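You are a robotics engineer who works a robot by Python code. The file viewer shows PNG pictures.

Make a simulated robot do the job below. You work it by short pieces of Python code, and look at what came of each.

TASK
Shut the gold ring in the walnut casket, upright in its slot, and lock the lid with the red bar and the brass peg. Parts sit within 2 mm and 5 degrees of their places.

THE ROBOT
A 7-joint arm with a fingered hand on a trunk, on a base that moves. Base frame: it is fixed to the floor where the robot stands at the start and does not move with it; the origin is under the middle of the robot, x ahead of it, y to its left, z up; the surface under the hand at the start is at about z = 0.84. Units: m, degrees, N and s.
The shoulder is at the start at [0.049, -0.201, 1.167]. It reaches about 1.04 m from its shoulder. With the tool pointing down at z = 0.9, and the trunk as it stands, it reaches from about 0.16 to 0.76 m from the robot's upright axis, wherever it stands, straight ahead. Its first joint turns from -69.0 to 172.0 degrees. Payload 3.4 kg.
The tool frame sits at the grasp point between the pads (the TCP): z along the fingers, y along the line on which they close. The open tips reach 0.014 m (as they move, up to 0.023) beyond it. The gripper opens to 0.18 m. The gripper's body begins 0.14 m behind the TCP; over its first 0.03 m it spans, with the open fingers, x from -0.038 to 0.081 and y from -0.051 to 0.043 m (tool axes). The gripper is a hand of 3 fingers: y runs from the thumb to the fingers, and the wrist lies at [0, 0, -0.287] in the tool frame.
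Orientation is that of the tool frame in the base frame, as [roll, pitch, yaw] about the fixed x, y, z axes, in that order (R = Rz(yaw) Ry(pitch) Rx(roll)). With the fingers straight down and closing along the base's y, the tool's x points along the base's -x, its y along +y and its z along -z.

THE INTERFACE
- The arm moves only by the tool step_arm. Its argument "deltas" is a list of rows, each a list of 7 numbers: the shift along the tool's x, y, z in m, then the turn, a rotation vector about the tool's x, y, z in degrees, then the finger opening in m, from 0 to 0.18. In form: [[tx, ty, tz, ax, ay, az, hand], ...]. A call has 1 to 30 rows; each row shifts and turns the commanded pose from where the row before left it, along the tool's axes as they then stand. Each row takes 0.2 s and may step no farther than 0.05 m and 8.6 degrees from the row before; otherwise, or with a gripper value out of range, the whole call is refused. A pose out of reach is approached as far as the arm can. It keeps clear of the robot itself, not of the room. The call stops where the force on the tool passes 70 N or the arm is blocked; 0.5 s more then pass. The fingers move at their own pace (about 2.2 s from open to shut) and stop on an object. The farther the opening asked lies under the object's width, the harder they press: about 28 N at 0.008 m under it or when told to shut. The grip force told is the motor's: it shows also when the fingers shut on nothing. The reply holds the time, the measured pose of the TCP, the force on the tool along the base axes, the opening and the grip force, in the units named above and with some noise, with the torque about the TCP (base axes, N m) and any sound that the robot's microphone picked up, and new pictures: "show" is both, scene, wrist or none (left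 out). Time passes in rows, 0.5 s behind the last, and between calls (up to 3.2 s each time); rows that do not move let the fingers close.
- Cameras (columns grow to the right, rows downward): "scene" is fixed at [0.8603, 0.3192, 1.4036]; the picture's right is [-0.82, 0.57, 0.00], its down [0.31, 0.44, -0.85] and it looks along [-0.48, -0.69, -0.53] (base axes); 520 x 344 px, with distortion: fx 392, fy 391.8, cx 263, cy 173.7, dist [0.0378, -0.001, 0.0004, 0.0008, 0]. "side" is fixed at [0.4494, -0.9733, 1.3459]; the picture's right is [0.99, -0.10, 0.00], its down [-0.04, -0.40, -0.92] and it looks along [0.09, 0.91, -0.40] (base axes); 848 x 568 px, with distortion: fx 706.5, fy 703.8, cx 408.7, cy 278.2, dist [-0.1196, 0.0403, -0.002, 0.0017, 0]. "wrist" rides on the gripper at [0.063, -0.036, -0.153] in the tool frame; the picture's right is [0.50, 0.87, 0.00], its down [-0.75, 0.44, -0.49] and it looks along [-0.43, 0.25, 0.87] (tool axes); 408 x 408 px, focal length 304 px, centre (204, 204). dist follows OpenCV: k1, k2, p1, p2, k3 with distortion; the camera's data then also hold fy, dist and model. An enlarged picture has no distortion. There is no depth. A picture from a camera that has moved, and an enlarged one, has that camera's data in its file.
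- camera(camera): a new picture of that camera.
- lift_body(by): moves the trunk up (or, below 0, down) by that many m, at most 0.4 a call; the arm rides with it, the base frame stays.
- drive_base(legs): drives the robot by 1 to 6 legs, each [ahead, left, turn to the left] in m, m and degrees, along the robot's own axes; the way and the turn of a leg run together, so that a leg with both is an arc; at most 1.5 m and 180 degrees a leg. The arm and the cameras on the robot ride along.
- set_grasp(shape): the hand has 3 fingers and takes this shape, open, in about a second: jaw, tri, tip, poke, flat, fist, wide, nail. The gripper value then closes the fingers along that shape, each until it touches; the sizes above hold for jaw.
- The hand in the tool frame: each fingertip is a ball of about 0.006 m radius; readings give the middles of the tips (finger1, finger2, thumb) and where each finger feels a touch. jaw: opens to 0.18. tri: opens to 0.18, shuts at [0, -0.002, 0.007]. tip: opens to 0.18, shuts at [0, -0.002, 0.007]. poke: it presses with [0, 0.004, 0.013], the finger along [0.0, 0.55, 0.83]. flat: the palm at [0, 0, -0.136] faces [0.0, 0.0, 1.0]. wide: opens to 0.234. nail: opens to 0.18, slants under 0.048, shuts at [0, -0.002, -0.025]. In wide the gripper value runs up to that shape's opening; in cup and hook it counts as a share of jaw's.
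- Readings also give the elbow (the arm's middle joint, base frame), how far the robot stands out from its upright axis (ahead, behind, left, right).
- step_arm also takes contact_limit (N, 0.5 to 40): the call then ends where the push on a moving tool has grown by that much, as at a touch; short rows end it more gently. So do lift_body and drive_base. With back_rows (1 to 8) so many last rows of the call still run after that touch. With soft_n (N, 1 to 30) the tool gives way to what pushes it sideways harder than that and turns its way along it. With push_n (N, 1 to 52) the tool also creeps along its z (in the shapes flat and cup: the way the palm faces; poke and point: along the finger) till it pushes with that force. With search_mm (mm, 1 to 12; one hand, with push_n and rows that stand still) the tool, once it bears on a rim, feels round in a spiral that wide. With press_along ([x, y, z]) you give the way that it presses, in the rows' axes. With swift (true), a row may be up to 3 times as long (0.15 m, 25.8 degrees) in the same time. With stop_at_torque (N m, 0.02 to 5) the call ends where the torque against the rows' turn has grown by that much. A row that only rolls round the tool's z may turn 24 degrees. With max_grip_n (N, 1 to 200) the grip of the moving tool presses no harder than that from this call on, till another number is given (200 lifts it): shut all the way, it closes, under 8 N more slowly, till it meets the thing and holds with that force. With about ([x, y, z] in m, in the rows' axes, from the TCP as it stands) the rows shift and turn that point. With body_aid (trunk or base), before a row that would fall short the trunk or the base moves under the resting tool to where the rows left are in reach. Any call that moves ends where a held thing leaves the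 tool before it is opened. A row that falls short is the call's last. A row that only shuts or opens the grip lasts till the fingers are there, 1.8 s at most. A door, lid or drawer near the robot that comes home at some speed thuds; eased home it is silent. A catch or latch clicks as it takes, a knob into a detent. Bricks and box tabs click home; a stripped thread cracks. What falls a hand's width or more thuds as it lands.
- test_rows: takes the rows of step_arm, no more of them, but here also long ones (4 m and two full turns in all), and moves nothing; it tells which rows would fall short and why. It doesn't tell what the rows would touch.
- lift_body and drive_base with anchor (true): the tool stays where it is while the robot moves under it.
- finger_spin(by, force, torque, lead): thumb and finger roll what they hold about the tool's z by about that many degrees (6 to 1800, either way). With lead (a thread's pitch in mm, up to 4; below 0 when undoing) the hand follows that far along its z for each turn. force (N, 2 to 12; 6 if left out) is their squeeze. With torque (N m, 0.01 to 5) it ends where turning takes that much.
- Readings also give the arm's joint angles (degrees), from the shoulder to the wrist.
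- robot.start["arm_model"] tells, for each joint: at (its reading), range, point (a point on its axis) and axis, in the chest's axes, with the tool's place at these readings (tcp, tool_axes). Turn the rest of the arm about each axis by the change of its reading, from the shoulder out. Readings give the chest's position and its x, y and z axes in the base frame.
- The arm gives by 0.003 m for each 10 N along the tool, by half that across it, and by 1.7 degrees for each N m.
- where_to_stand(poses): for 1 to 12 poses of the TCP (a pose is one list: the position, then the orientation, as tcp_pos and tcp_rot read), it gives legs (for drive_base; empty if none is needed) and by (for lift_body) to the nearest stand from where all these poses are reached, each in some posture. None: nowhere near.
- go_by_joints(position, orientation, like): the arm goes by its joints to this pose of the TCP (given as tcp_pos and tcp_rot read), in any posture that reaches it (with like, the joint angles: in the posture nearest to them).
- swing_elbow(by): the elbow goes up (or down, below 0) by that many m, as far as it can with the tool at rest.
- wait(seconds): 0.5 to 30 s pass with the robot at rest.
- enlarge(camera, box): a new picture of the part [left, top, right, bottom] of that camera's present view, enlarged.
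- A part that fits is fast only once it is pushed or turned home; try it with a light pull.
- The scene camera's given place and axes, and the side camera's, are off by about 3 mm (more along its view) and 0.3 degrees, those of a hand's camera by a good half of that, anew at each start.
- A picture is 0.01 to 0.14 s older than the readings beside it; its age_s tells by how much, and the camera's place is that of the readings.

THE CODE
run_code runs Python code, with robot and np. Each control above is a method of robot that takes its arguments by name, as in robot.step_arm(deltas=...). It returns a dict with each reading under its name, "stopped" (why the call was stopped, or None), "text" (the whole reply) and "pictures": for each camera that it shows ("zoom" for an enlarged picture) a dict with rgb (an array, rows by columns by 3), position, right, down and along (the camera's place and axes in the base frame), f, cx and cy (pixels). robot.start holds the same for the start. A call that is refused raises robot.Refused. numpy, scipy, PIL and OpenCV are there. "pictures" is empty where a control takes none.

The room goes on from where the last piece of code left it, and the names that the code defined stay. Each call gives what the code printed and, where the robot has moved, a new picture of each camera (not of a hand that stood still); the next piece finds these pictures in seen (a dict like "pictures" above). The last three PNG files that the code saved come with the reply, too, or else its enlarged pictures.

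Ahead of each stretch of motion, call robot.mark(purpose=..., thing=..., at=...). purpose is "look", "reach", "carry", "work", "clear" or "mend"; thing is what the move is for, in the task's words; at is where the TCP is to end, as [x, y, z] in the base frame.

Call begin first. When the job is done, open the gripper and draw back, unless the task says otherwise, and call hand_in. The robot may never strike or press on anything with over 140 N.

Request:
begin()

```text
The code runs in /workdir/runs/start0.
time: 0.0
tcp_pos: [0.334, -0.4683, 1.1514]
tcp_rot: [179.9, -0.1, -180.0]
ft_force: [-0.1, 0.4, 0.1]
wrist_torque: [0.03, 0.02, -0.01]
gripper_width: 0.1799
gripper_force: 0.0
shape: jaw
fingertips: [[0.0831, 0.048, 0.0068], [-0.0836, 0.0482, 0.0072], [-0.0005, -0.0955, 0.0066]]
joint angles: [31.5, 117.2, -6.4, 101.9, -60.9, 104.8, 97.9]
elbow: [0.0025, -0.5453, 1.3367]
trunk travel left (down, up): [-0.275, 0.267]
robot x, y, heading: [-0.0037, 0.001, 0.2]
stands out: [0.427, 0.257, 0.239, 0.628]
chest position: [0.031, -0.0069, 1.1683]
chest axes: [[0.9953, 0.0006, -0.0973], [0.0, 1.0, 0.006], [0.0973, -0.006, 0.9952]]
at 0 s; pictures: scene, wrist, side
```

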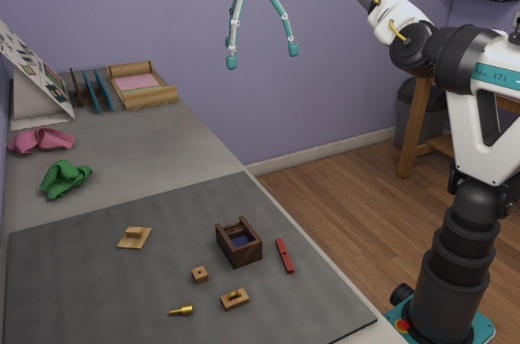

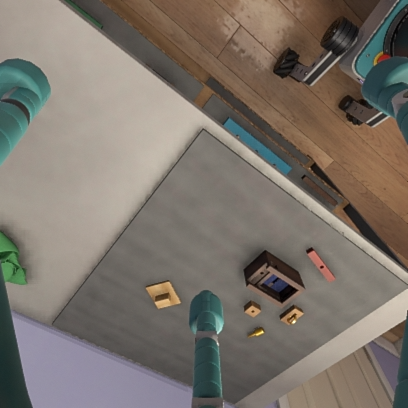

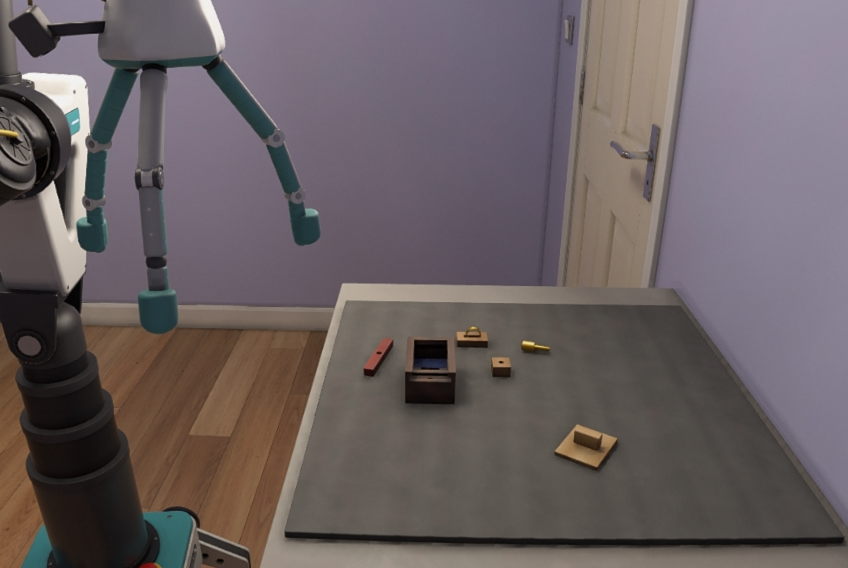

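```python
from PIL import Image
import cv2, json
print(robot.start.keys())
print(robot.start['arm_model'])
for k,v in robot.start['pictures'].items():
    print(k,{a:b for a,b in v.items() if a!='rgb'})
a=robot.enlarge(camera='side',box=[350,310,490,420])
b=robot.enlarge(camera='side',box=[440,305,560,390])
c=robot.enlarge(camera='scene',box=[200,205,310,290])
print(a['text'])
print({k:v for k,v in a['pictures']['zoom'].items() if k!='rgb'}, a['pictures']['zoom']['rgb'].shape)
```

```text
dict_keys(['stopped', 'text', 'time', 'tcp_pos', 'tcp_rot', 'ft_force', 'wrist_torque', 'gripper_width', 'gripper_force', 'shape', 'fingertips', 'joint angles', 'elbow', 'trunk travel left (down, up)', 'robot x, y, heading', 'stands out', 'chest position', 'chest axes', 'pictures', 'arm_model'])
{'at': [31.51, 117.23, -6.39, 101.94, -60.93, 104.76, 97.92], 'range': [[-66.0, 170.0], [-23.0, 147.0], [-147.0, 147.0], [2.0, 144.0], [-164.0, 164.0], [-115.0, 115.0], [-172.0, 172.0]], 'point': [[0.0181, -0.119, 0.0012], [0.018, -0.194, 0.0016], [-0.0097, -0.2963, 0.0472], [-0.0456, -0.5367, 0.1676], [0.0584, -0.5495, 0.2222], [0.2736, -0.451, 0.3041], [0.279, -0.4516, 0.2494]], 'axis': [[-0.0006, -1.0, 0.006], [-0.8517, -0.0026, -0.524], [-0.2403, -0.8867, 0.395], [-0.368, 0.4597, 0.8082], [0.9285, 0.1356, 0.3456], [-0.1358, 0.9905, -0.024], [0.0976, -0.0107, -0.9952]], 'slides': [False, False, False, False, False, False, False], 'tcp': [0.3017, -0.4541, 0.0183], 'tool_axes': [[-0.9952, 0.0003, -0.0977], [0.0013, 0.9999, -0.0106], [0.0976, -0.0107, -0.9952]]}
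scene {'position': array([0.8603, 0.3192, 1.4036]), 'right': array([-0.8197,  0.5728,  0.    ]), 'down': array([ 0.306 ,  0.4379, -0.8454]), 'along': array([-0.4842, -0.6929, -0.5342]), 'f': 392.0, 'cx': 263.0, 'cy': 173.7, 'fy': 391.8, 'dist': array([ 0.0378, -0.001 ,  0.0004,  0.0008,  0.    ]), 'model': 'radial', 'age_s': 0.116}
wrist {'position': array([ 0.2722, -0.5046,  1.3041]), 'right': array([-0.4985,  0.867 ,  0.0022]), 'down': array([0.7551, 0.4329, 0.4922]), 'along': array([ 0.4258,  0.247 , -0.8705]), 'f': 303.8, 'cx': 204.0, 'cy': 204.0, 'age_s': 0.038}
side {'position': array([ 0.4494, -0.9733,  1.3459]), 'right': array([ 0.9947, -0.1024,  0.    ]), 'down': array([-0.0408, -0.3964, -0.9172]), 'along': array([ 0.0939,  0.9123, -0.3985]), 'f': 706.5, 'cx': 408.7, 'cy': 278.2, 'fy': 703.8, 'dist': array([-0.1196,  0.0403, -0.002 ,  0.0017,  0.    ]), 'model': 'radial', 'age_s': 0.082}
5.13 times; it has an f, cx and cy of its own
{'position': array([ 0.4494, -0.9733,  1.3459]), 'right': array([ 0.9947, -0.1024,  0.    ]), 'down': array([-0.0408, -0.3964, -0.9172]), 'along': array([ 0.0939,  0.9123, -0.3985]), 'f': 3622.8, 'cx': 365.8, 'cy': -163.7, 'age_s': 0.082} (572, 848, 3)
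at 0 s; pictures: 002_zoom.png, 003_zoom.png, 004_zoom.png
```

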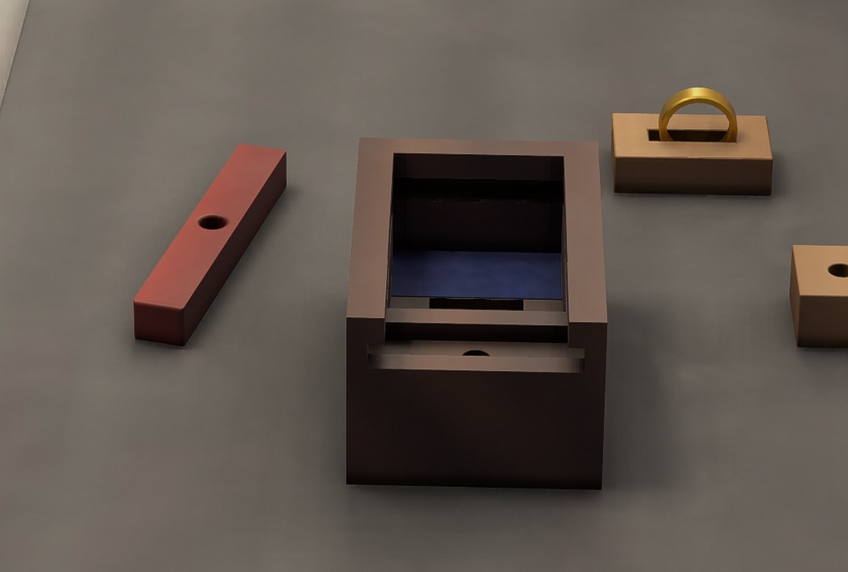

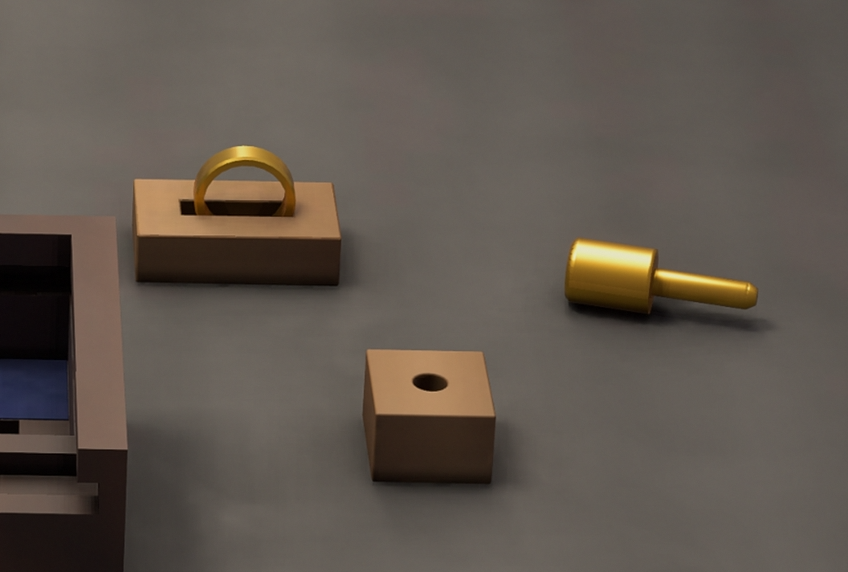

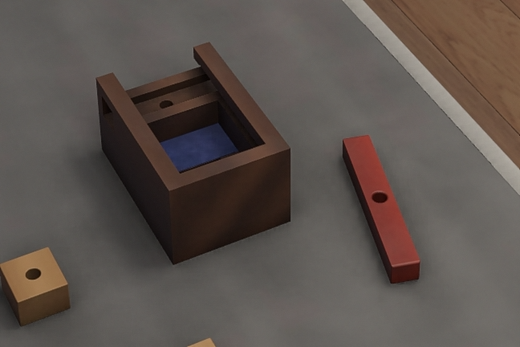

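```python
import os
def Z(cam,box,name=None,gain=1.0,gamma=1.0,scale=1):
    r=robot.enlarge(camera=cam,box=box)
    p=r['pictures']['zoom']
    if name:
        im=p['rgb'].astype(float)/255
        im=np.clip((im*gain)**gamma,0,1)
        im=Image.fromarray((im*255).astype(np.uint8))
        if scale!=1: im=im.resize((int(im.width*scale),int(im.height*scale)),Image.LANCZOS)
        im.save(name)
    print(cam,box,p['rgb'].shape,p['f'],p['cx'],p['cy'])
    return p
s1=Z('side',[385,330,475,410],'s1.png',gamma=0.55)
c1=Z('scene',[210,210,270,272],'c1.png',gamma=0.55,scale=2)
w1=Z('wrist',[238,243,312,313],'w1.png',gamma=0.55,scale=2)
```

```text
side [385, 330, 475, 410] (572, 848, 3) 4985.4 273.1 -367.5
scene [210, 210, 270, 272] (347, 520, 3) 2196.0 388.7 -203.1
wrist [238, 243, 312, 313] (408, 408, 3) 1674.8 -187.5 -204.0
at 0 s; pictures: s1.png, c1.png, w1.png
```

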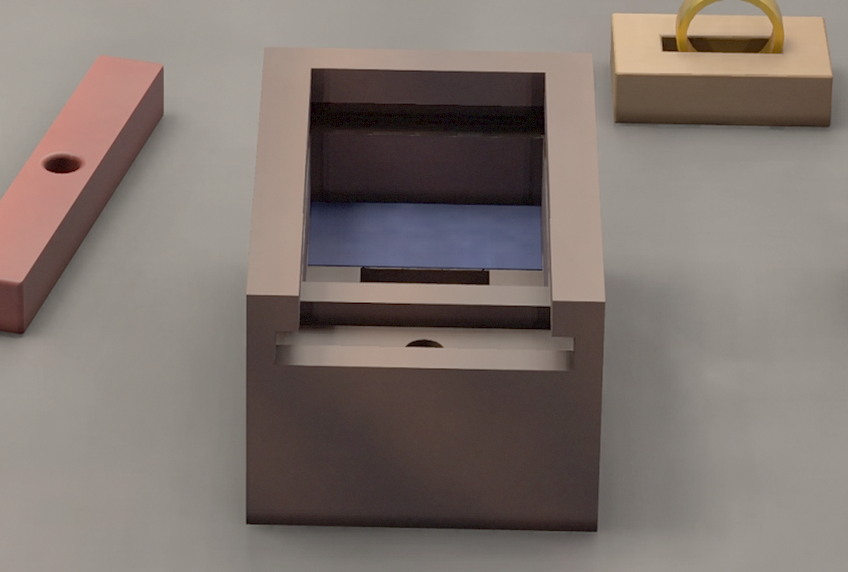

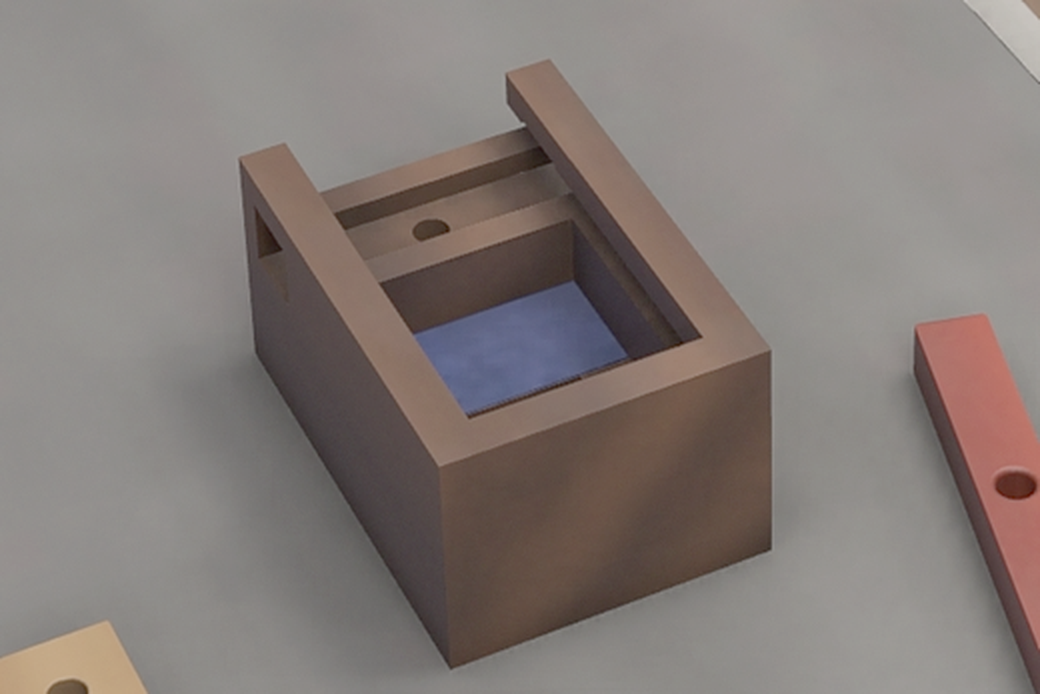

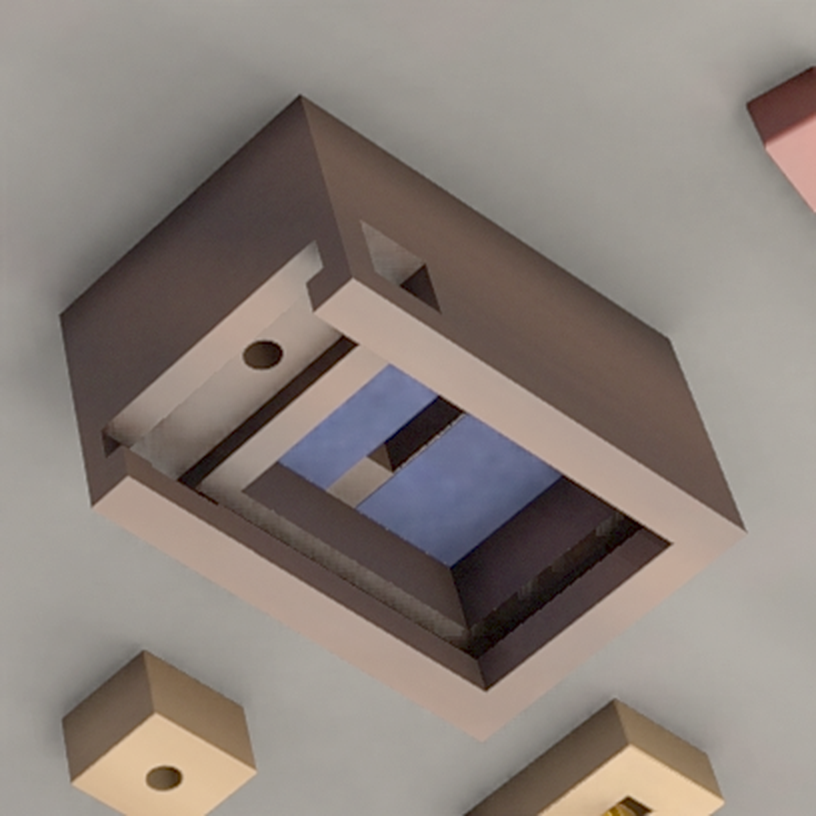

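```python
s2=Z('side',[545,412,630,477],'s2.png',gamma=0.7)
c2=Z('scene',[108,215,162,258],'c2.png',gamma=0.7,scale=2)
w2=Z('wrist',[135,268,190,323],'w2.png',gamma=0.7,scale=2)
```

```text
side [545, 412, 630, 477] (572, 848, 3) 5897.1 -1091.9 -1131.7
scene [108, 215, 162, 258] (347, 520, 3) 3166.5 1289.2 -331.8
wrist [135, 268, 190, 323] (408, 408, 3) 2253.4 511.9 -474.8
at 0 s; pictures: s2.png, c2.png, w2.png
```

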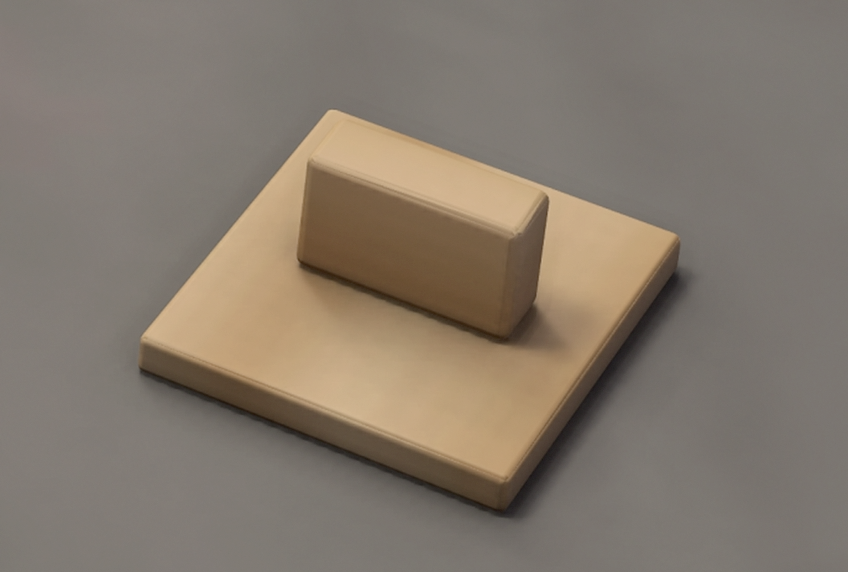

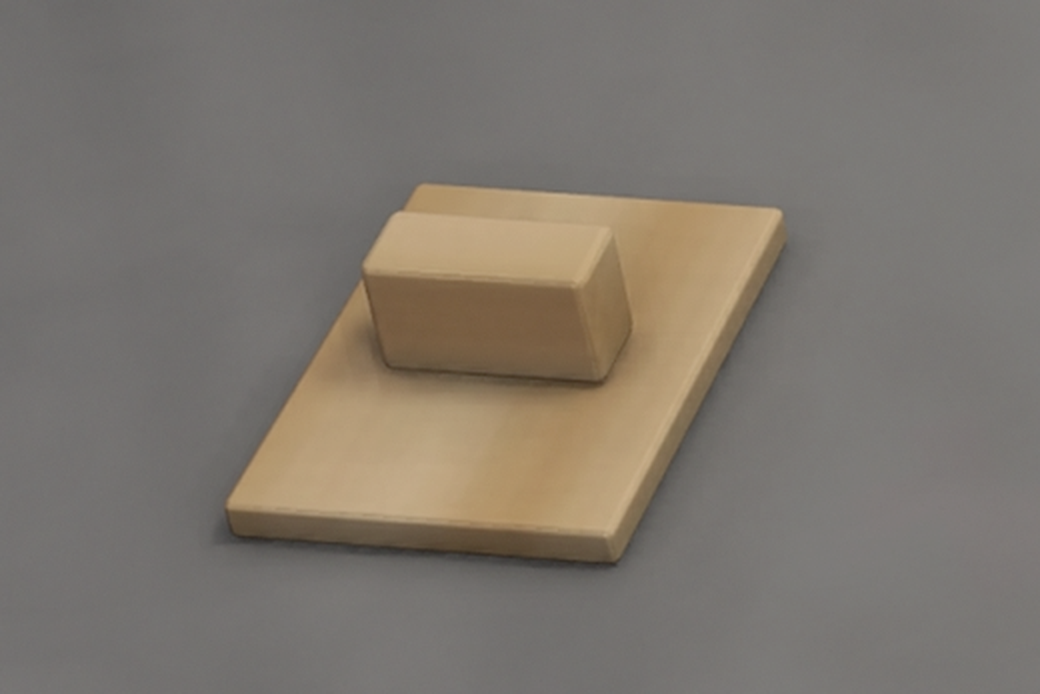

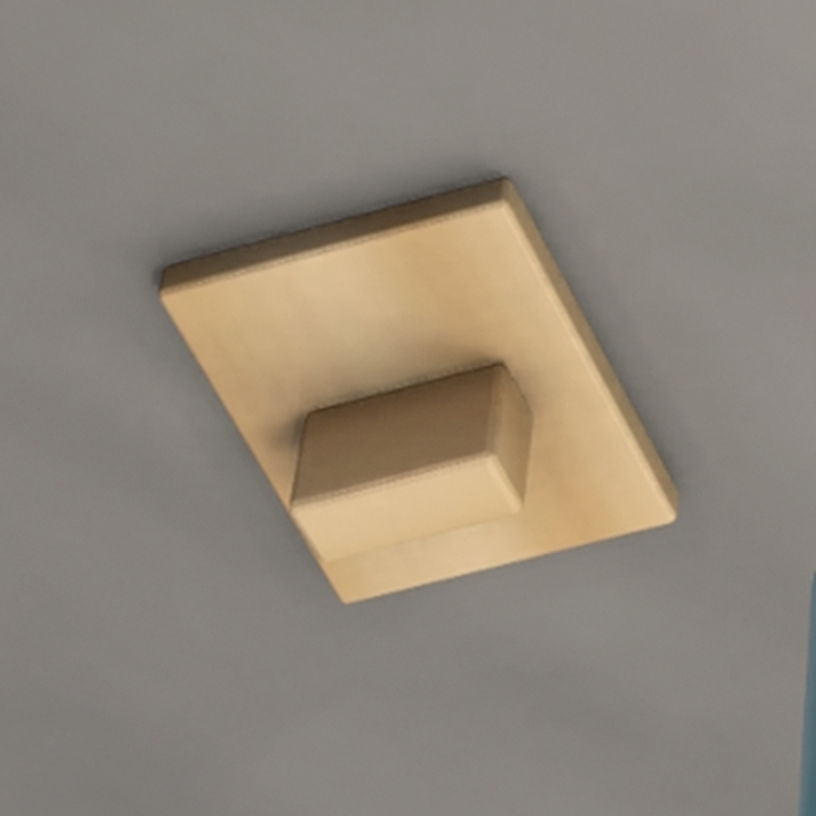

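```python
s3=Z('side',[450,315,560,385],'s3.png',gamma=0.7)
c3=Z('scene',[162,258,256,324],'c3.png',gamma=0.7,scale=2)
w3=Z('wrist',[238,285,310,345],'w3.png',gamma=0.7,scale=2)
```

```text
side [450, 315, 560, 385] (572, 848, 3) 5390.3 -315.3 -268.0
scene [162, 258, 256, 324] (347, 520, 3) 2074.8 544.7 -444.6
wrist [238, 285, 310, 345] (408, 408, 3) 1721.3 -192.7 -425.0
at 0 s; pictures: s3.png, c3.png, w3.png
```

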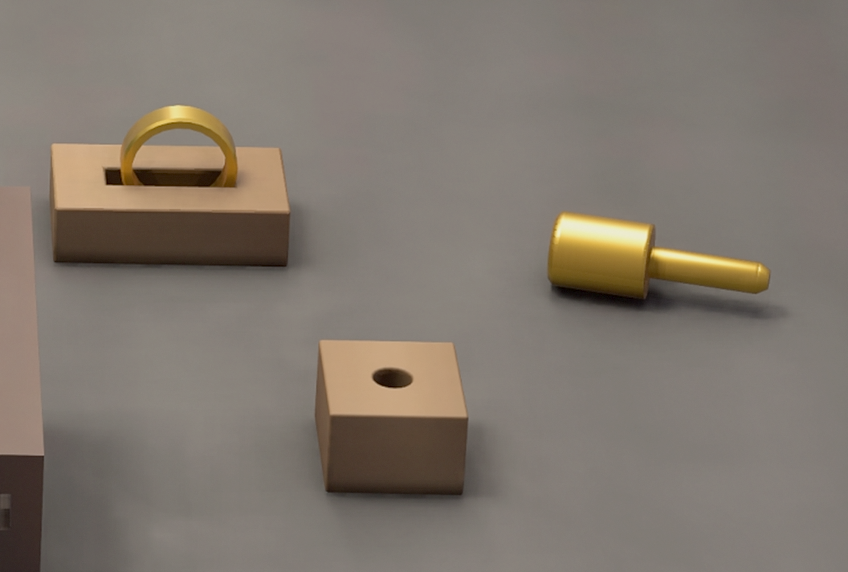

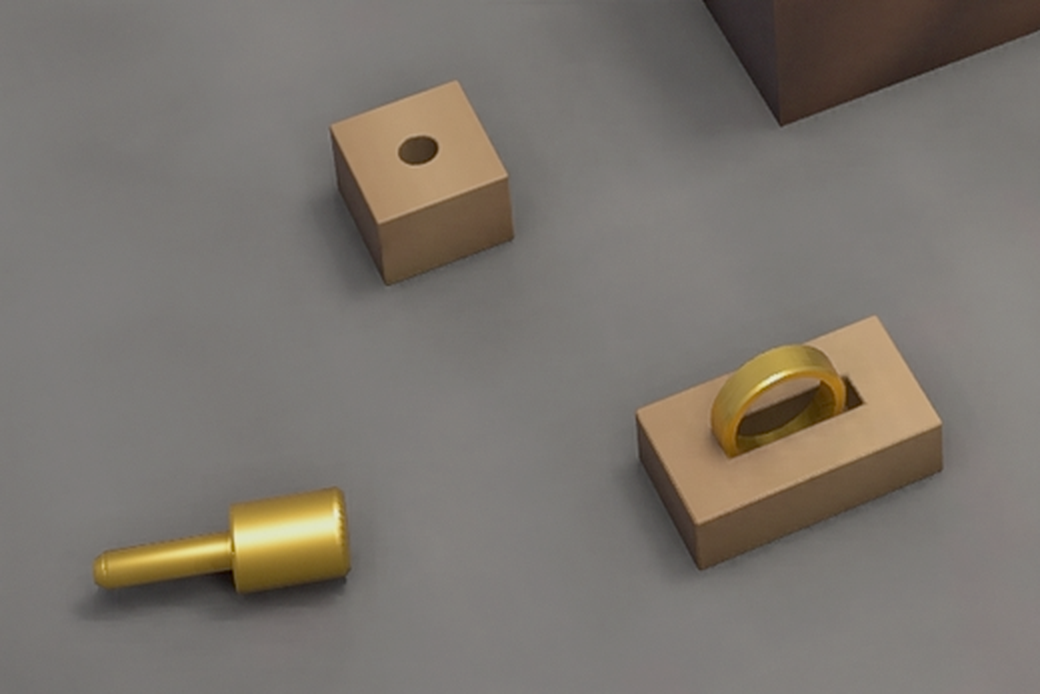

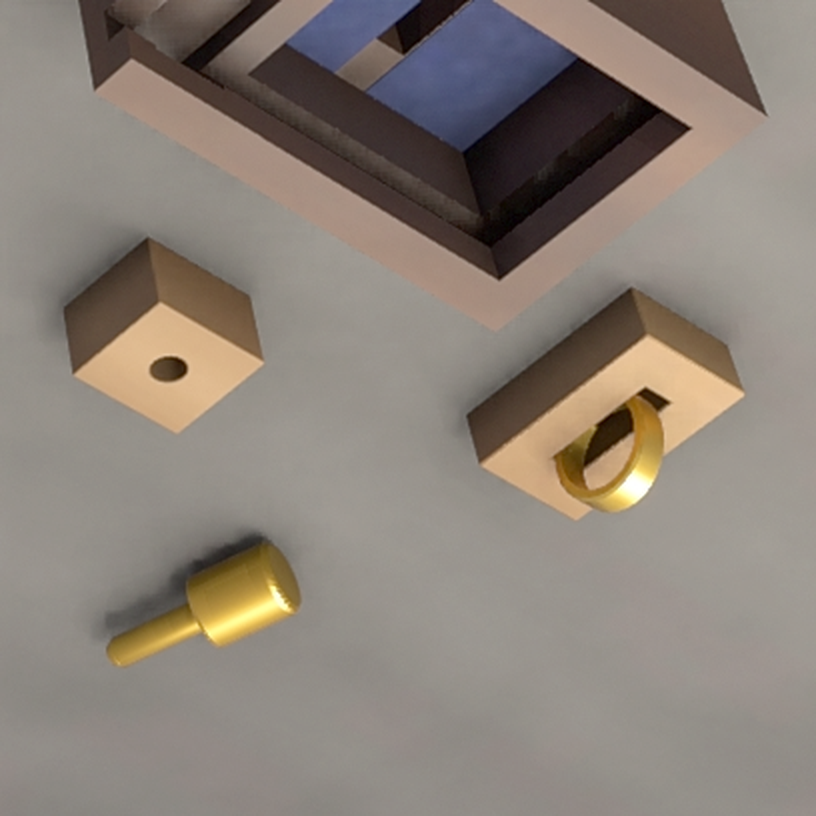

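```python
s4=Z('side',[345,325,415,385],'s4.png',gamma=0.7)
c4=Z('scene',[255,230,315,280],'c4.png',gamma=0.7,scale=2)
w4=Z('wrist',[292,237,347,292],'w4.png',gamma=0.7,scale=2)
```

```text
side [345, 325, 415, 385] (572, 848, 3) 6647.2 695.6 -442.3
scene [255, 230, 315, 280] (347, 520, 3) 2731.7 107.0 -392.1
wrist [292, 237, 347, 292] (408, 408, 3) 2253.4 -652.8 -244.8
at 0 s; pictures: s4.png, c4.png, w4.png
```

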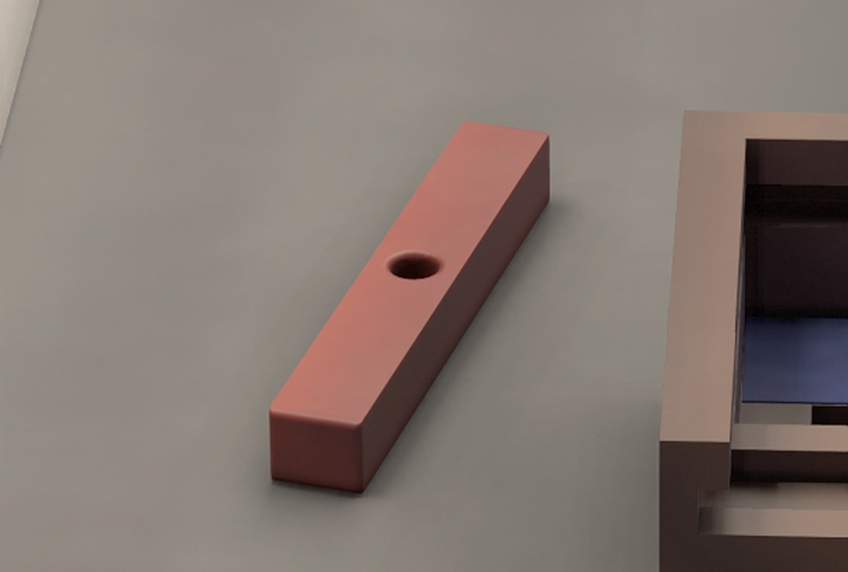

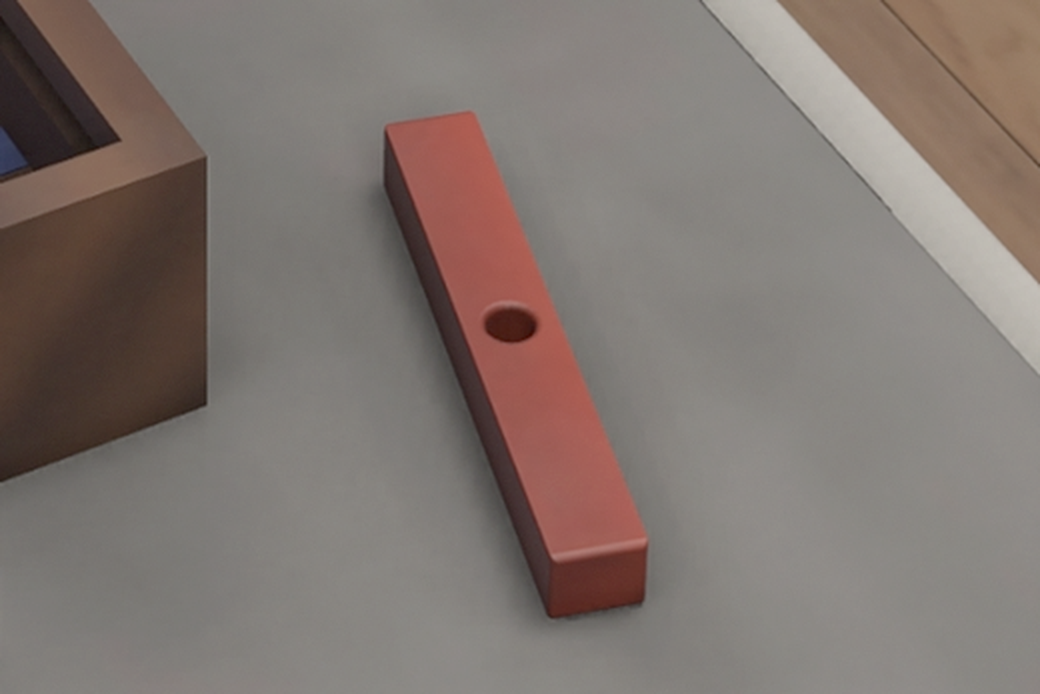

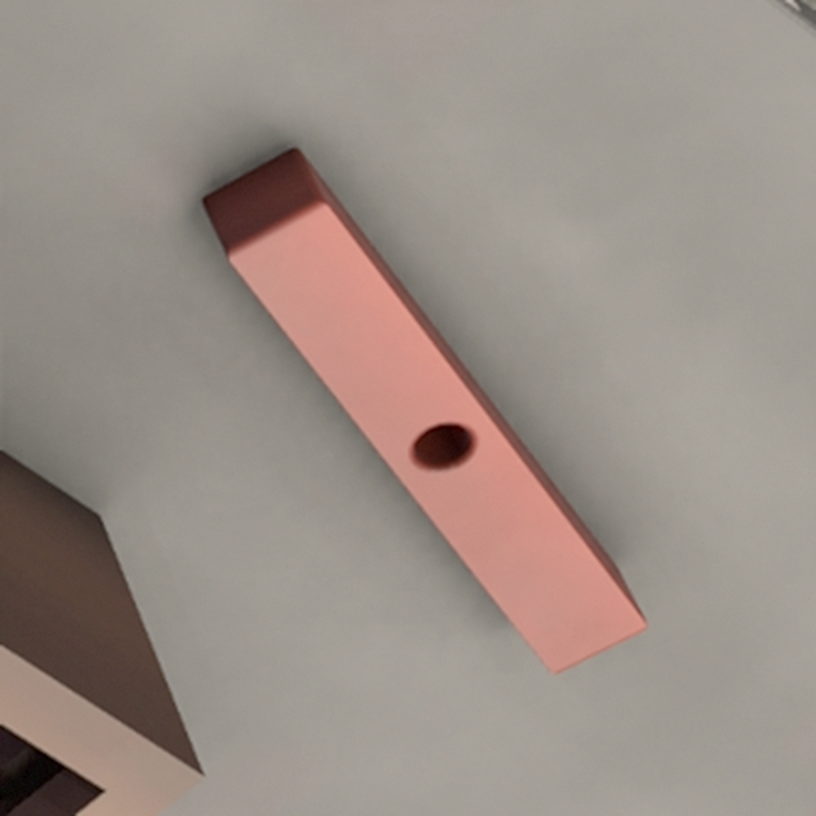

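```python
from scipy.optimize import least_squares
from scipy.spatial.transform import Rotation as Rot
np.set_printoptions(precision=4,suppress=True,linewidth=160)
def camR(p):
    R=np.array([p['right'],p['down'],p['along']],float)
    U,S,Vt=np.linalg.svd(R); return U@Vt
def proj(p,X,corr=None):
    X=np.atleast_2d(X); R=camR(p); C=np.array(p['position'],float)
    if corr is not None:
        Xc=(X-C)@R.T
        Xc=(Xc-corr[:3])@Rot.from_rotvec(corr[3:6]).as_matrix()
    else: Xc=(X-C)@R.T
    return np.c_[p['f']*Xc[:,0]/Xc[:,2]+p['cx'],p['f']*Xc[:,1]/Xc[:,2]+p['cy']]
def ray(p,uv,corr=None):
    R=camR(p); C=np.array(p['position'],float)
    d=np.array([(uv[0]-p['cx'])/p['f'],(uv[1]-p['cy'])/p['f'],1.])
    if corr is not None:
        d=Rot.from_rotvec(corr[3:6]).as_matrix()@d; C=C+R.T@corr[:3]
    d=R.T@d
    return C,d/np.linalg.norm(d)
def tri(rays):
    A=np.zeros((3,3));b=np.zeros(3)
    for C,d in rays:
        M=np.eye(3)-np.outer(d,d);A+=M;b+=M@C
    X=np.linalg.solve(A,b)
    return X,[np.linalg.norm(np.cross(X-C,d))*1000 for C,d in rays]
def onz(r,z):
    C,d=r; return C+d*(z-C[2])/d[2]
P={'s1':(s1,1,'side'),'c1':(c1,2,'scene'),'w1':(w1,2,'wrist'),'s2':(s2,1,'side'),'c2':(c2,2,'scene'),'w2':(w2,2,'wrist'),
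   's3':(s3,1,'side'),'c3':(c3,2,'scene'),'w3':(w3,2,'wrist'),'s4':(s4,1,'side'),'c4':(c4,2,'scene'),'w4':(w4,2,'wrist')}
obs={
'T-+':dict(s1=(265,47),c1=(771,350),w1=(746,530)),
'T++':dict(s1=(592,53),c1=(441,466),w1=(483,741)),
'T--':dict(s1=(247,295),c1=(549,59),w1=(353,278)),
'T+-':dict(s1=(605,302),c1=(239,158),w1=(93,508)),
'B--':dict(s1=(247,524),w1=(301,95)),
'B+-':dict(s1=(597,531),c1=(256,355),w1=(61,316)),
'B-+':dict(c1=(771,549),w1=(669,338)),
'I-+':dict(s1=(311,68),c1=(702,338),w1=(671,544)),
'I++':dict(s1=(546,72),c1=(468,418),w1=(486,690)),
'I--':dict(s1=(300,296),c1=(506,73),w1=(314,312)),
'I+-':dict(s1=(552,301),c1=(286,143),w1=(130,475)),
'hole':dict(c1=(431,230),w1=(263,354)),
'L--':dict(s2=(141,338),c2=(782,209),w2=(507,200)),
'L+-':dict(s2=(507,481),c2=(419,184),w2=(159,296)),
'L++':dict(s2=(681,235),c2=(226,508),w2=(344,604)),
'L-+':dict(s2=(331,109),c2=(612,537),w2=(677,519)),
'K--':dict(s2=(307,159),c2=(612,227),w2=(493,455)),
'K+-':dict(s2=(515,235),c2=(398,210),w2=(291,505)),
'K++':dict(s2=(550,196),c2=(363,271),w2=(324,562)),
'K-+':dict(s2=(346,119),c2=(579,287),w2=(523,512)),
'S--':dict(s3=(331,416),c3=(457,81),w3=(160,302)),
'S+-':dict(s3=(468,418),c3=(330,127),w3=(74,376)),
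'S++':dict(s3=(453,343),c3=(380,223),w3=(177,434)),
'S-+':dict(s3=(320,340),c3=(508,176),w3=(264,361)),
'Sh':dict(s3=(393,378),c3=(418,150),w3=(168,369)),
'R--':dict(s3=(54,209),c3=(876,316),w3=(647,335)),
'R+-':dict(s3=(290,211),c3=(636,411),w3=(480,463)),
'R++':dict(s3=(281,148),c3=(697,524),w3=(578,521)),
'R-+':dict(s3=(52,144),c3=(942,422),w3=(745,394)),
'b--':dict(s4=(270,411),c4=(473,111),w4=(328,202)),
'b+-':dict(s4=(362,425),c4=(385,126),w4=(229,257)),
'b++':dict(s4=(549,134),c4=(552,558),w4=(555,674)),
'b-+':dict(s4=(462,122),c4=(648,540),w4=(648,625)),
'bh':dict(s4=(415,265),c4=(511,321),w4=(443,446)),
}
names=list(obs)
X0=[]
for n in names:
    X,e=tri([ray(P[k][0],np.array(uv)/P[k][1]) for k,uv in obs[n].items()]); X0.append(X)
X0=np.array(X0)
cams=['side','scene','wrist']
def res(x):
    cs={c:x[6*i:6*i+6] for i,c in enumerate(cams)}
    X=x[18:].reshape(-1,3); r=[]
    for i,n in enumerate(names):
        for k,uv in obs[n].items():
            p,s,c=P[k]
            d=np.linalg.norm(X[i]-p['position'])
            r+=list((proj(p,X[i],cs[c])[0]-np.array(uv)/s)/p['f']*d/0.0003)
    for c in cams:
        k=0.6 if c=='wrist' else 1
        r+=list(cs[c][:3]/(np.array([.002,.002,.004])*k))+list(cs[c][3:]/np.radians(0.25*k))
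    return np.array(r)
sol=least_squares(res,np.r_[np.zeros(18),X0.ravel()],x_scale=0.001)
CS={c:sol.x[6*i:6*i+6] for i,c in enumerate(cams)}
for c in cams: print(c,CS[c][:3]*1000,np.degrees(CS[c][3:]))
XP=dict(zip(names,sol.x[18:].reshape(-1,3)))
for i,n in enumerate(names): print(n,XP[n],X0[i])
print(np.sqrt(np.mean(sol.fun**2)))
```

```text
side [-0.0597 -0.5509  3.5558] [-0.0617  0.0295 -0.0714]
scene [ 1.9368 -0.9646 -3.7459] [0.0226 0.2783 0.1835]
wrist [-1.0006 -0.2568  1.7091] [ 0.1233 -0.034   0.0895]
T-+ [ 0.534  -0.1406  0.8958] [ 0.5355 -0.1405  0.8965]
T++ [ 0.5952 -0.1488  0.896 ] [ 0.5969 -0.1481  0.8966]
T-- [ 0.5219 -0.2295  0.896 ] [ 0.5237 -0.2291  0.8961]
T+- [ 0.5832 -0.2377  0.8959] [ 0.5852 -0.2369  0.8959]
B-- [ 0.5221 -0.2291  0.849 ] [ 0.5224 -0.2262  0.8478]
B+- [ 0.5833 -0.2374  0.8489] [ 0.5851 -0.2367  0.849 ]
B-+ [ 0.5341 -0.1406  0.8491] [ 0.5367 -0.1401  0.8503]
I-+ [ 0.5421 -0.1498  0.8961] [ 0.5436 -0.1495  0.8967]
I++ [ 0.5853 -0.1558  0.8961] [ 0.587  -0.1552  0.8966]
I-- [ 0.5308 -0.2306  0.8959] [ 0.5326 -0.2302  0.8961]
I+- [ 0.5741 -0.2365  0.8959] [ 0.5761 -0.2357  0.896 ]
hole [ 0.5544 -0.22    0.8771] [ 0.5576 -0.2189  0.8777]
L-- [ 0.6783 -0.3514  0.8544] [ 0.6809 -0.3502  0.8537]
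L+- [ 0.7164 -0.3845  0.8546] [ 0.7194 -0.3832  0.8537]
L++ [ 0.7579 -0.3369  0.8543] [ 0.7608 -0.3354  0.8538]
L-+ [ 0.7199 -0.3038  0.8542] [ 0.7225 -0.3023  0.8538]
K-- [ 0.7034 -0.3388  0.8723] [ 0.7062 -0.3374  0.8717]
K+- [ 0.725  -0.3581  0.8724] [ 0.7279 -0.3566  0.8717]
K++ [ 0.7328 -0.3496  0.872 ] [ 0.7357 -0.348   0.8713]
K-+ [ 0.7113 -0.3304  0.872 ] [ 0.714  -0.3289  0.8715]
S-- [ 0.6441 -0.1785  0.8646] [ 0.6459 -0.1775  0.865 ]
S+- [ 0.6676 -0.1815  0.8646] [ 0.6695 -0.1804  0.865 ]
S++ [ 0.6708 -0.1564  0.8648] [ 0.6726 -0.1553  0.8653]
S-+ [ 0.6475 -0.1533  0.8646] [ 0.6492 -0.1523  0.8652]
Sh [ 0.6575 -0.1675  0.8648] [ 0.6593 -0.1665  0.8653]
R-- [ 0.6103 -0.0932  0.8606] [ 0.6116 -0.0928  0.8615]
R+- [ 0.6535 -0.0989  0.8607] [ 0.6549 -0.0982  0.8616]
R++ [ 0.657  -0.0735  0.8608] [ 0.6583 -0.0729  0.8617]
R-+ [ 0.6138 -0.0679  0.8608] [ 0.615  -0.0676  0.8619]
b-- [ 0.4735 -0.1574  0.8607] [ 0.4748 -0.1579  0.8614]
b+- [ 0.4863 -0.1624  0.8607] [ 0.4876 -0.1628  0.8613]
b++ [ 0.5195 -0.0804  0.8607] [ 0.5206 -0.0809  0.8618]
b-+ [ 0.5068 -0.0755  0.8607] [ 0.5078 -0.0761  0.8618]
bh [ 0.4965 -0.1192  0.861 ] [ 0.4977 -0.1196  0.8619]
0.3827958440757142
at 0 s; pictures: none, as the robot has not moved
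```

```python
O=(XP['T-+']+XP['T++']+XP['T--']+XP['T+-'])/4
vv=(XP['T-+']+XP['T++']-XP['T--']-XP['T+-'])/2
uu=(XP['T++']+XP['T+-']-XP['T--']-XP['T-+'])/2
print(O,np.linalg.norm(uu),np.linalg.norm(vv),np.degrees(np.arctan2(uu[1],uu[0])),np.degrees(np.arctan2(vv[1],vv[0]))-90)
psi=np.radians(-7.7); O[2]=0.849
RC=Rot.from_euler('z',psi).as_matrix()
def toC(X): return (np.array(X)-O)@RC*1000
def fromC(x): return O+RC@(np.array(x,float)/1000)
def R_(k,uv):
    p,s,c=P[k]; return ray(p,np.array(uv)/s,CS[c])
def onC(k,uv,ax,val):
    C,d=R_(k,uv); Cc=toC(C); dc=d@RC
    return Cc+dc*(val-Cc[ax])/dc[ax]
for n in names[:12]: print(n,toC(XP[n]).round(1))
print('front face')
for uv in [(276,332),(276,365),(574,337),(573,371),(299,332),(551,336)]: print(uv,onC('s1',uv,1,-44.85).round(1))
for uv in [(318,240),(323,268),(308,283),(103,432),(107,456),(125,444)]: print(uv,onC('w1',uv,1,-44.85).round(1))
print('window -u')
for uv in [(360,220),(426,264),(441,313),(375,270)]: print(uv,onC('w1',uv,0,-30.9).round(1))
print('window +u')
for uv in [(255,204),(282,250),(259,259)]: print(uv,onC('c1',uv,0,30.9).round(1))
print('cushion corners')
for k,uv in [('w1',(452,568)),('w1',(278,464))]: print(uv,onC(k,uv,0,22).round(1))
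print(onC('c1',(574,280),0,-22).round(1),onC('c1',(572,220),0,-22).round(1), onC('w1',(243,491),0,22).round(1))
print('slot')
for k,uv in [('w1',(326,489)),('w1',(356,509))]: print(uv,onC(k,uv,0,22).round(1))
X,e=tri([R_('w1',(391,473)),R_('s1',(489,270))]);print(toC(X),e)
for z in [17,18,19,20]:
    print(z,[onC('s1',uv,2,z).round(1) for uv in [(360,268),(489,270),(310,201)]],[onC('w1',uv,2,z).round(1) for uv in [(391,473),(367,456)]])
print('lid knob etc')
for a,b in [('L--','L+-'),('L+-','L++'),('L++','L-+'),('L-+','L--'),('K--','K+-'),('K+-','K++'),('b--','b+-'),('b+-','b++'),('b--','b-+'),('R--','R+-'),('R+-','R++')]:
    d=XP[b]-XP[a]; print(a,b,np.linalg.norm(d)*1000,np.degrees(np.arctan2(d[1],d[0])))
print(np.mean([XP[k] for k in names if k[0]=='L'],0),np.mean([XP[k] for k in names if k[0]=='K'],0),np.mean([XP[k] for k in ['b--','b+-','b++','b-+']],0),XP['bh'])
```

```text
[ 0.5586 -0.1892  0.896 ] 0.061781907828029545 0.089717052361979 -7.664242108754973 -7.735934658108292
T-+ [-30.8  44.8  46.8]
T++ [30.9 44.9 47. ]
T-- [-30.9 -44.9  47. ]
T+- [ 30.9 -44.9  46.9]
B-- [-30.9 -44.5   0. ]
B+- [ 30.9 -44.5  -0.1]
B-+ [-30.8  44.8   0.1]
I-+ [-21.6  36.8  47.1]
I++ [22.  36.6 47.1]
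I-- [-22.  -44.8  46.9]
I+- [ 21.7 -44.9  46.9]
hole [ -0.1 -31.2  28.1]
front face
(276, 332) [-25.9 -44.8  39.6]
(276, 365) [-25.9 -44.8  33. ]
(574, 337) [ 25.7 -44.9  39.7]
(573, 371) [ 25.7 -44.9  32.9]
(299, 332) [-21.9 -44.9  39.7]
(551, 336) [ 21.7 -44.9  39.8]
(318, 240) [-26.5 -44.9  33.7]
(323, 268) [-26.  -44.9  40. ]
(308, 283) [-22.4 -44.9  40.4]
(103, 432) [ 25.8 -44.9  33.6]
(107, 456) [ 25.8 -44.9  39.2]
(125, 444) [ 21.5 -44.9  40. ]
window -u
(360, 220) [-30.9 -38.3  28.2]
(426, 264) [-30.9 -23.5  28.5]
(441, 313) [-30.9 -23.6  40.5]
(375, 270) [-30.9 -38.2  40.4]
window +u
(255, 204) [ 30.9 -38.2  41.2]
(282, 250) [ 30.9 -25.5  40. ]
(259, 259) [ 30.9 -38.5  28. ]
cushion corners
(452, 568) [22.  37.4 18.3]
(278, 464) [22.  -5.1 19.1]
[-22.  -16.8  18.3] [-22.  -16.8  32.7] [ 22.  -16.3  32.6]
slot
(326, 489) [22.   6.7 17.9]
(356, 509) [22.  13.9 18.3]
[11.8529 12.514  18.6166] [np.float64(0.01583229083231402), np.float64(0.015832290832221797)]
17 [array([-12.1,  15.1,  17. ]), array([11.9, 15.2, 17. ]), array([-22. ,  39.5,  17. ])] [array([12.8, 13.9, 17. ]), array([12.5,  7.7, 17. ])]
18 [array([-12.1,  13.4,  18. ]), array([11.9, 13.5, 18. ]), array([-22. ,  37.8,  18. ])] [array([12.2, 13. , 18. ]), array([11.9,  6.9, 18. ])]
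19 [array([-12.1,  11.7,  19. ]), array([11.8, 11.8, 19. ]), array([-21.9,  36.1,  19. ])] [array([11.6, 12.2, 19. ]), array([11.3,  6.1, 19. ])]
20 [array([-12. ,  10.1,  20. ]), array([11.8, 10.2, 20. ]), array([-21.9,  34.3,  20. ])] [array([11.1, 11.4, 20. ]), array([10.7,  5.3, 20. ])]
lid knob etc
L-- L+- 50.52511943978048 -40.985760047320944
L+- L++ 63.14226938914007 48.883268311565985
L++ L-+ 50.41207433962909 138.8696588477189
L-+ L-- 63.26976725032461 -131.21892109137227
K-- K+- 28.910819248871693 -41.75146661872166
K+- K++ 11.584058788300169 47.54163685179781
b-- b+- 13.66098140100821 -21.536447899848657
b+- b++ 88.52358022872556 67.95331362207757
b-- b-+ 88.37013661646616 67.92590462249622
R-- R+- 43.58559900237428 -7.619511181633437
R+- R++ 25.722323623904224 82.17184488048639
[ 0.7181 -0.3442  0.8544] [ 0.7181 -0.3442  0.8722] [ 0.4965 -0.1189  0.8607] [ 0.4965 -0.1192  0.861 ]
at 0 s; pictures: none, as the robot has not moved
```

```python
h1=Z('side',[60,150,340,345],'h1.png',gamma=0.7)
h2=Z('scene',[210,0,320,80],'h2.png',gamma=0.7,scale=2)
h3=Z('side',[110,250,210,345],'h3.png',gamma=0.7)
```

```text
side [60, 150, 340, 345] (572, 848, 3) 1996.7 1031.2 374.8
scene [210, 0, 320, 80] (347, 520, 3) 1716.6 251.3 755.9
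side [110, 250, 210, 345] (572, 848, 3) 4137.1 1908.7 168.0
at 0 s; pictures: h1.png, h2.png, h3.png
```

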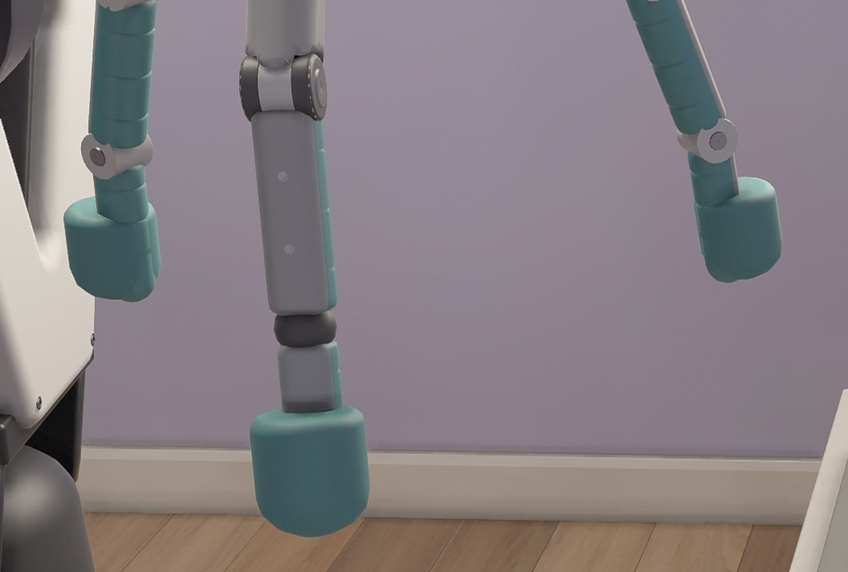

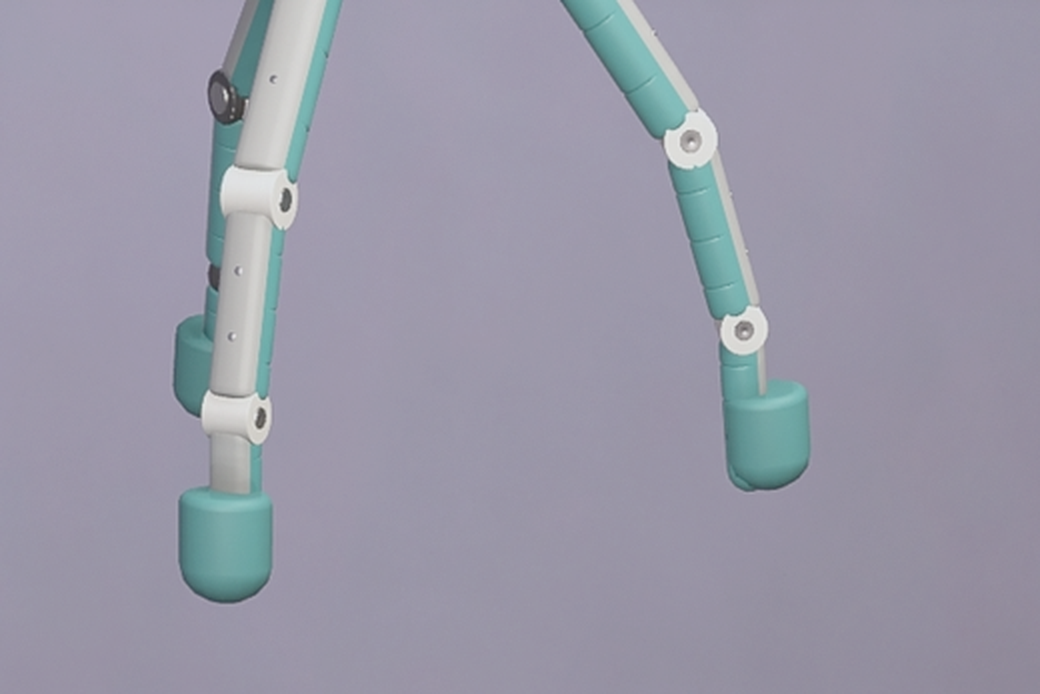

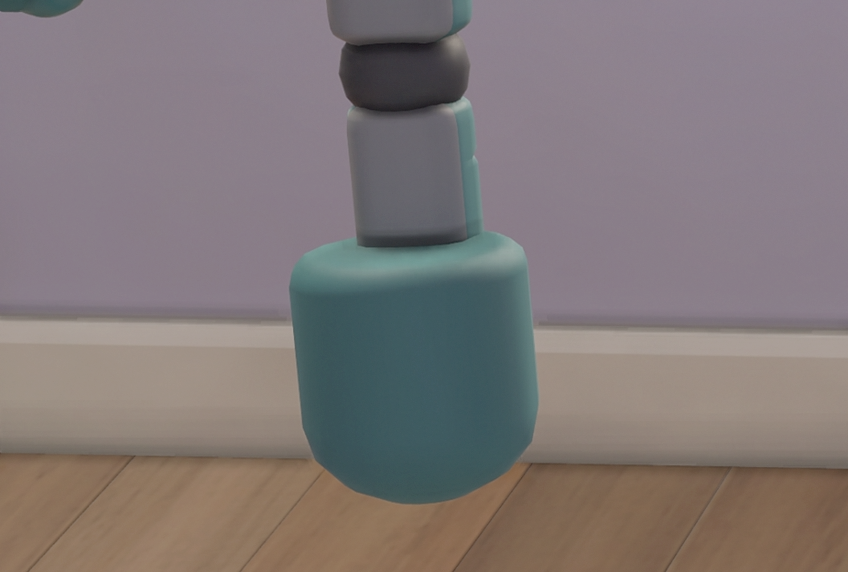

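```python
st=robot.start
def pose(r): return np.array(r['tcp_pos'],float),Rot.from_euler('xyz',r['tcp_rot'],degrees=True).as_matrix()
p0,R0=pose(st)
tips=np.array(st['fingertips'])@R0.T+p0
def show(p,name,corr=None,balls=[],lines=[],scale=2,gamma=0.7):
    im=(np.clip(p['rgb']/255.,0,1)**gamma*255).astype(np.uint8)
    im=cv2.resize(im,None,fx=scale,fy=scale,interpolation=cv2.INTER_CUBIC)
    for X,r in balls:
        uv=proj(p,X,corr)[0]*scale; d=(np.array(X)-p['position'])@p['along']
        cv2.circle(im,(int((uv[0]-.5)*16),int((uv[1]-.5)*16)),int(r/d*p['f']*scale*16),(255,0,0),1,cv2.LINE_AA,4)
    for L in lines:
        uv=proj(p,np.array(L),corr)*scale-.5
        cv2.polylines(im,[(uv*16).astype(np.int32)],False,(0,255,0),1,cv2.LINE_AA,4)
    Image.fromarray(im).save(name)
show(h1,'o1.png',CS['side'],[(t,0.006) for t in tips],scale=1.5)
show(h2,'o2.png',CS['scene'],[(t,0.006) for t in tips])
show(st['pictures']['wrist'],'o3.png',CS['wrist'],[(t,0.006) for t in tips])
print(tips)
```

```text
[[ 0.2509 -0.4203  1.1448]
 [ 0.4176 -0.4201  1.1441]
 [ 0.3345 -0.5638  1.1446]]
at 0 s; pictures: o1.png, o2.png, o3.png
```

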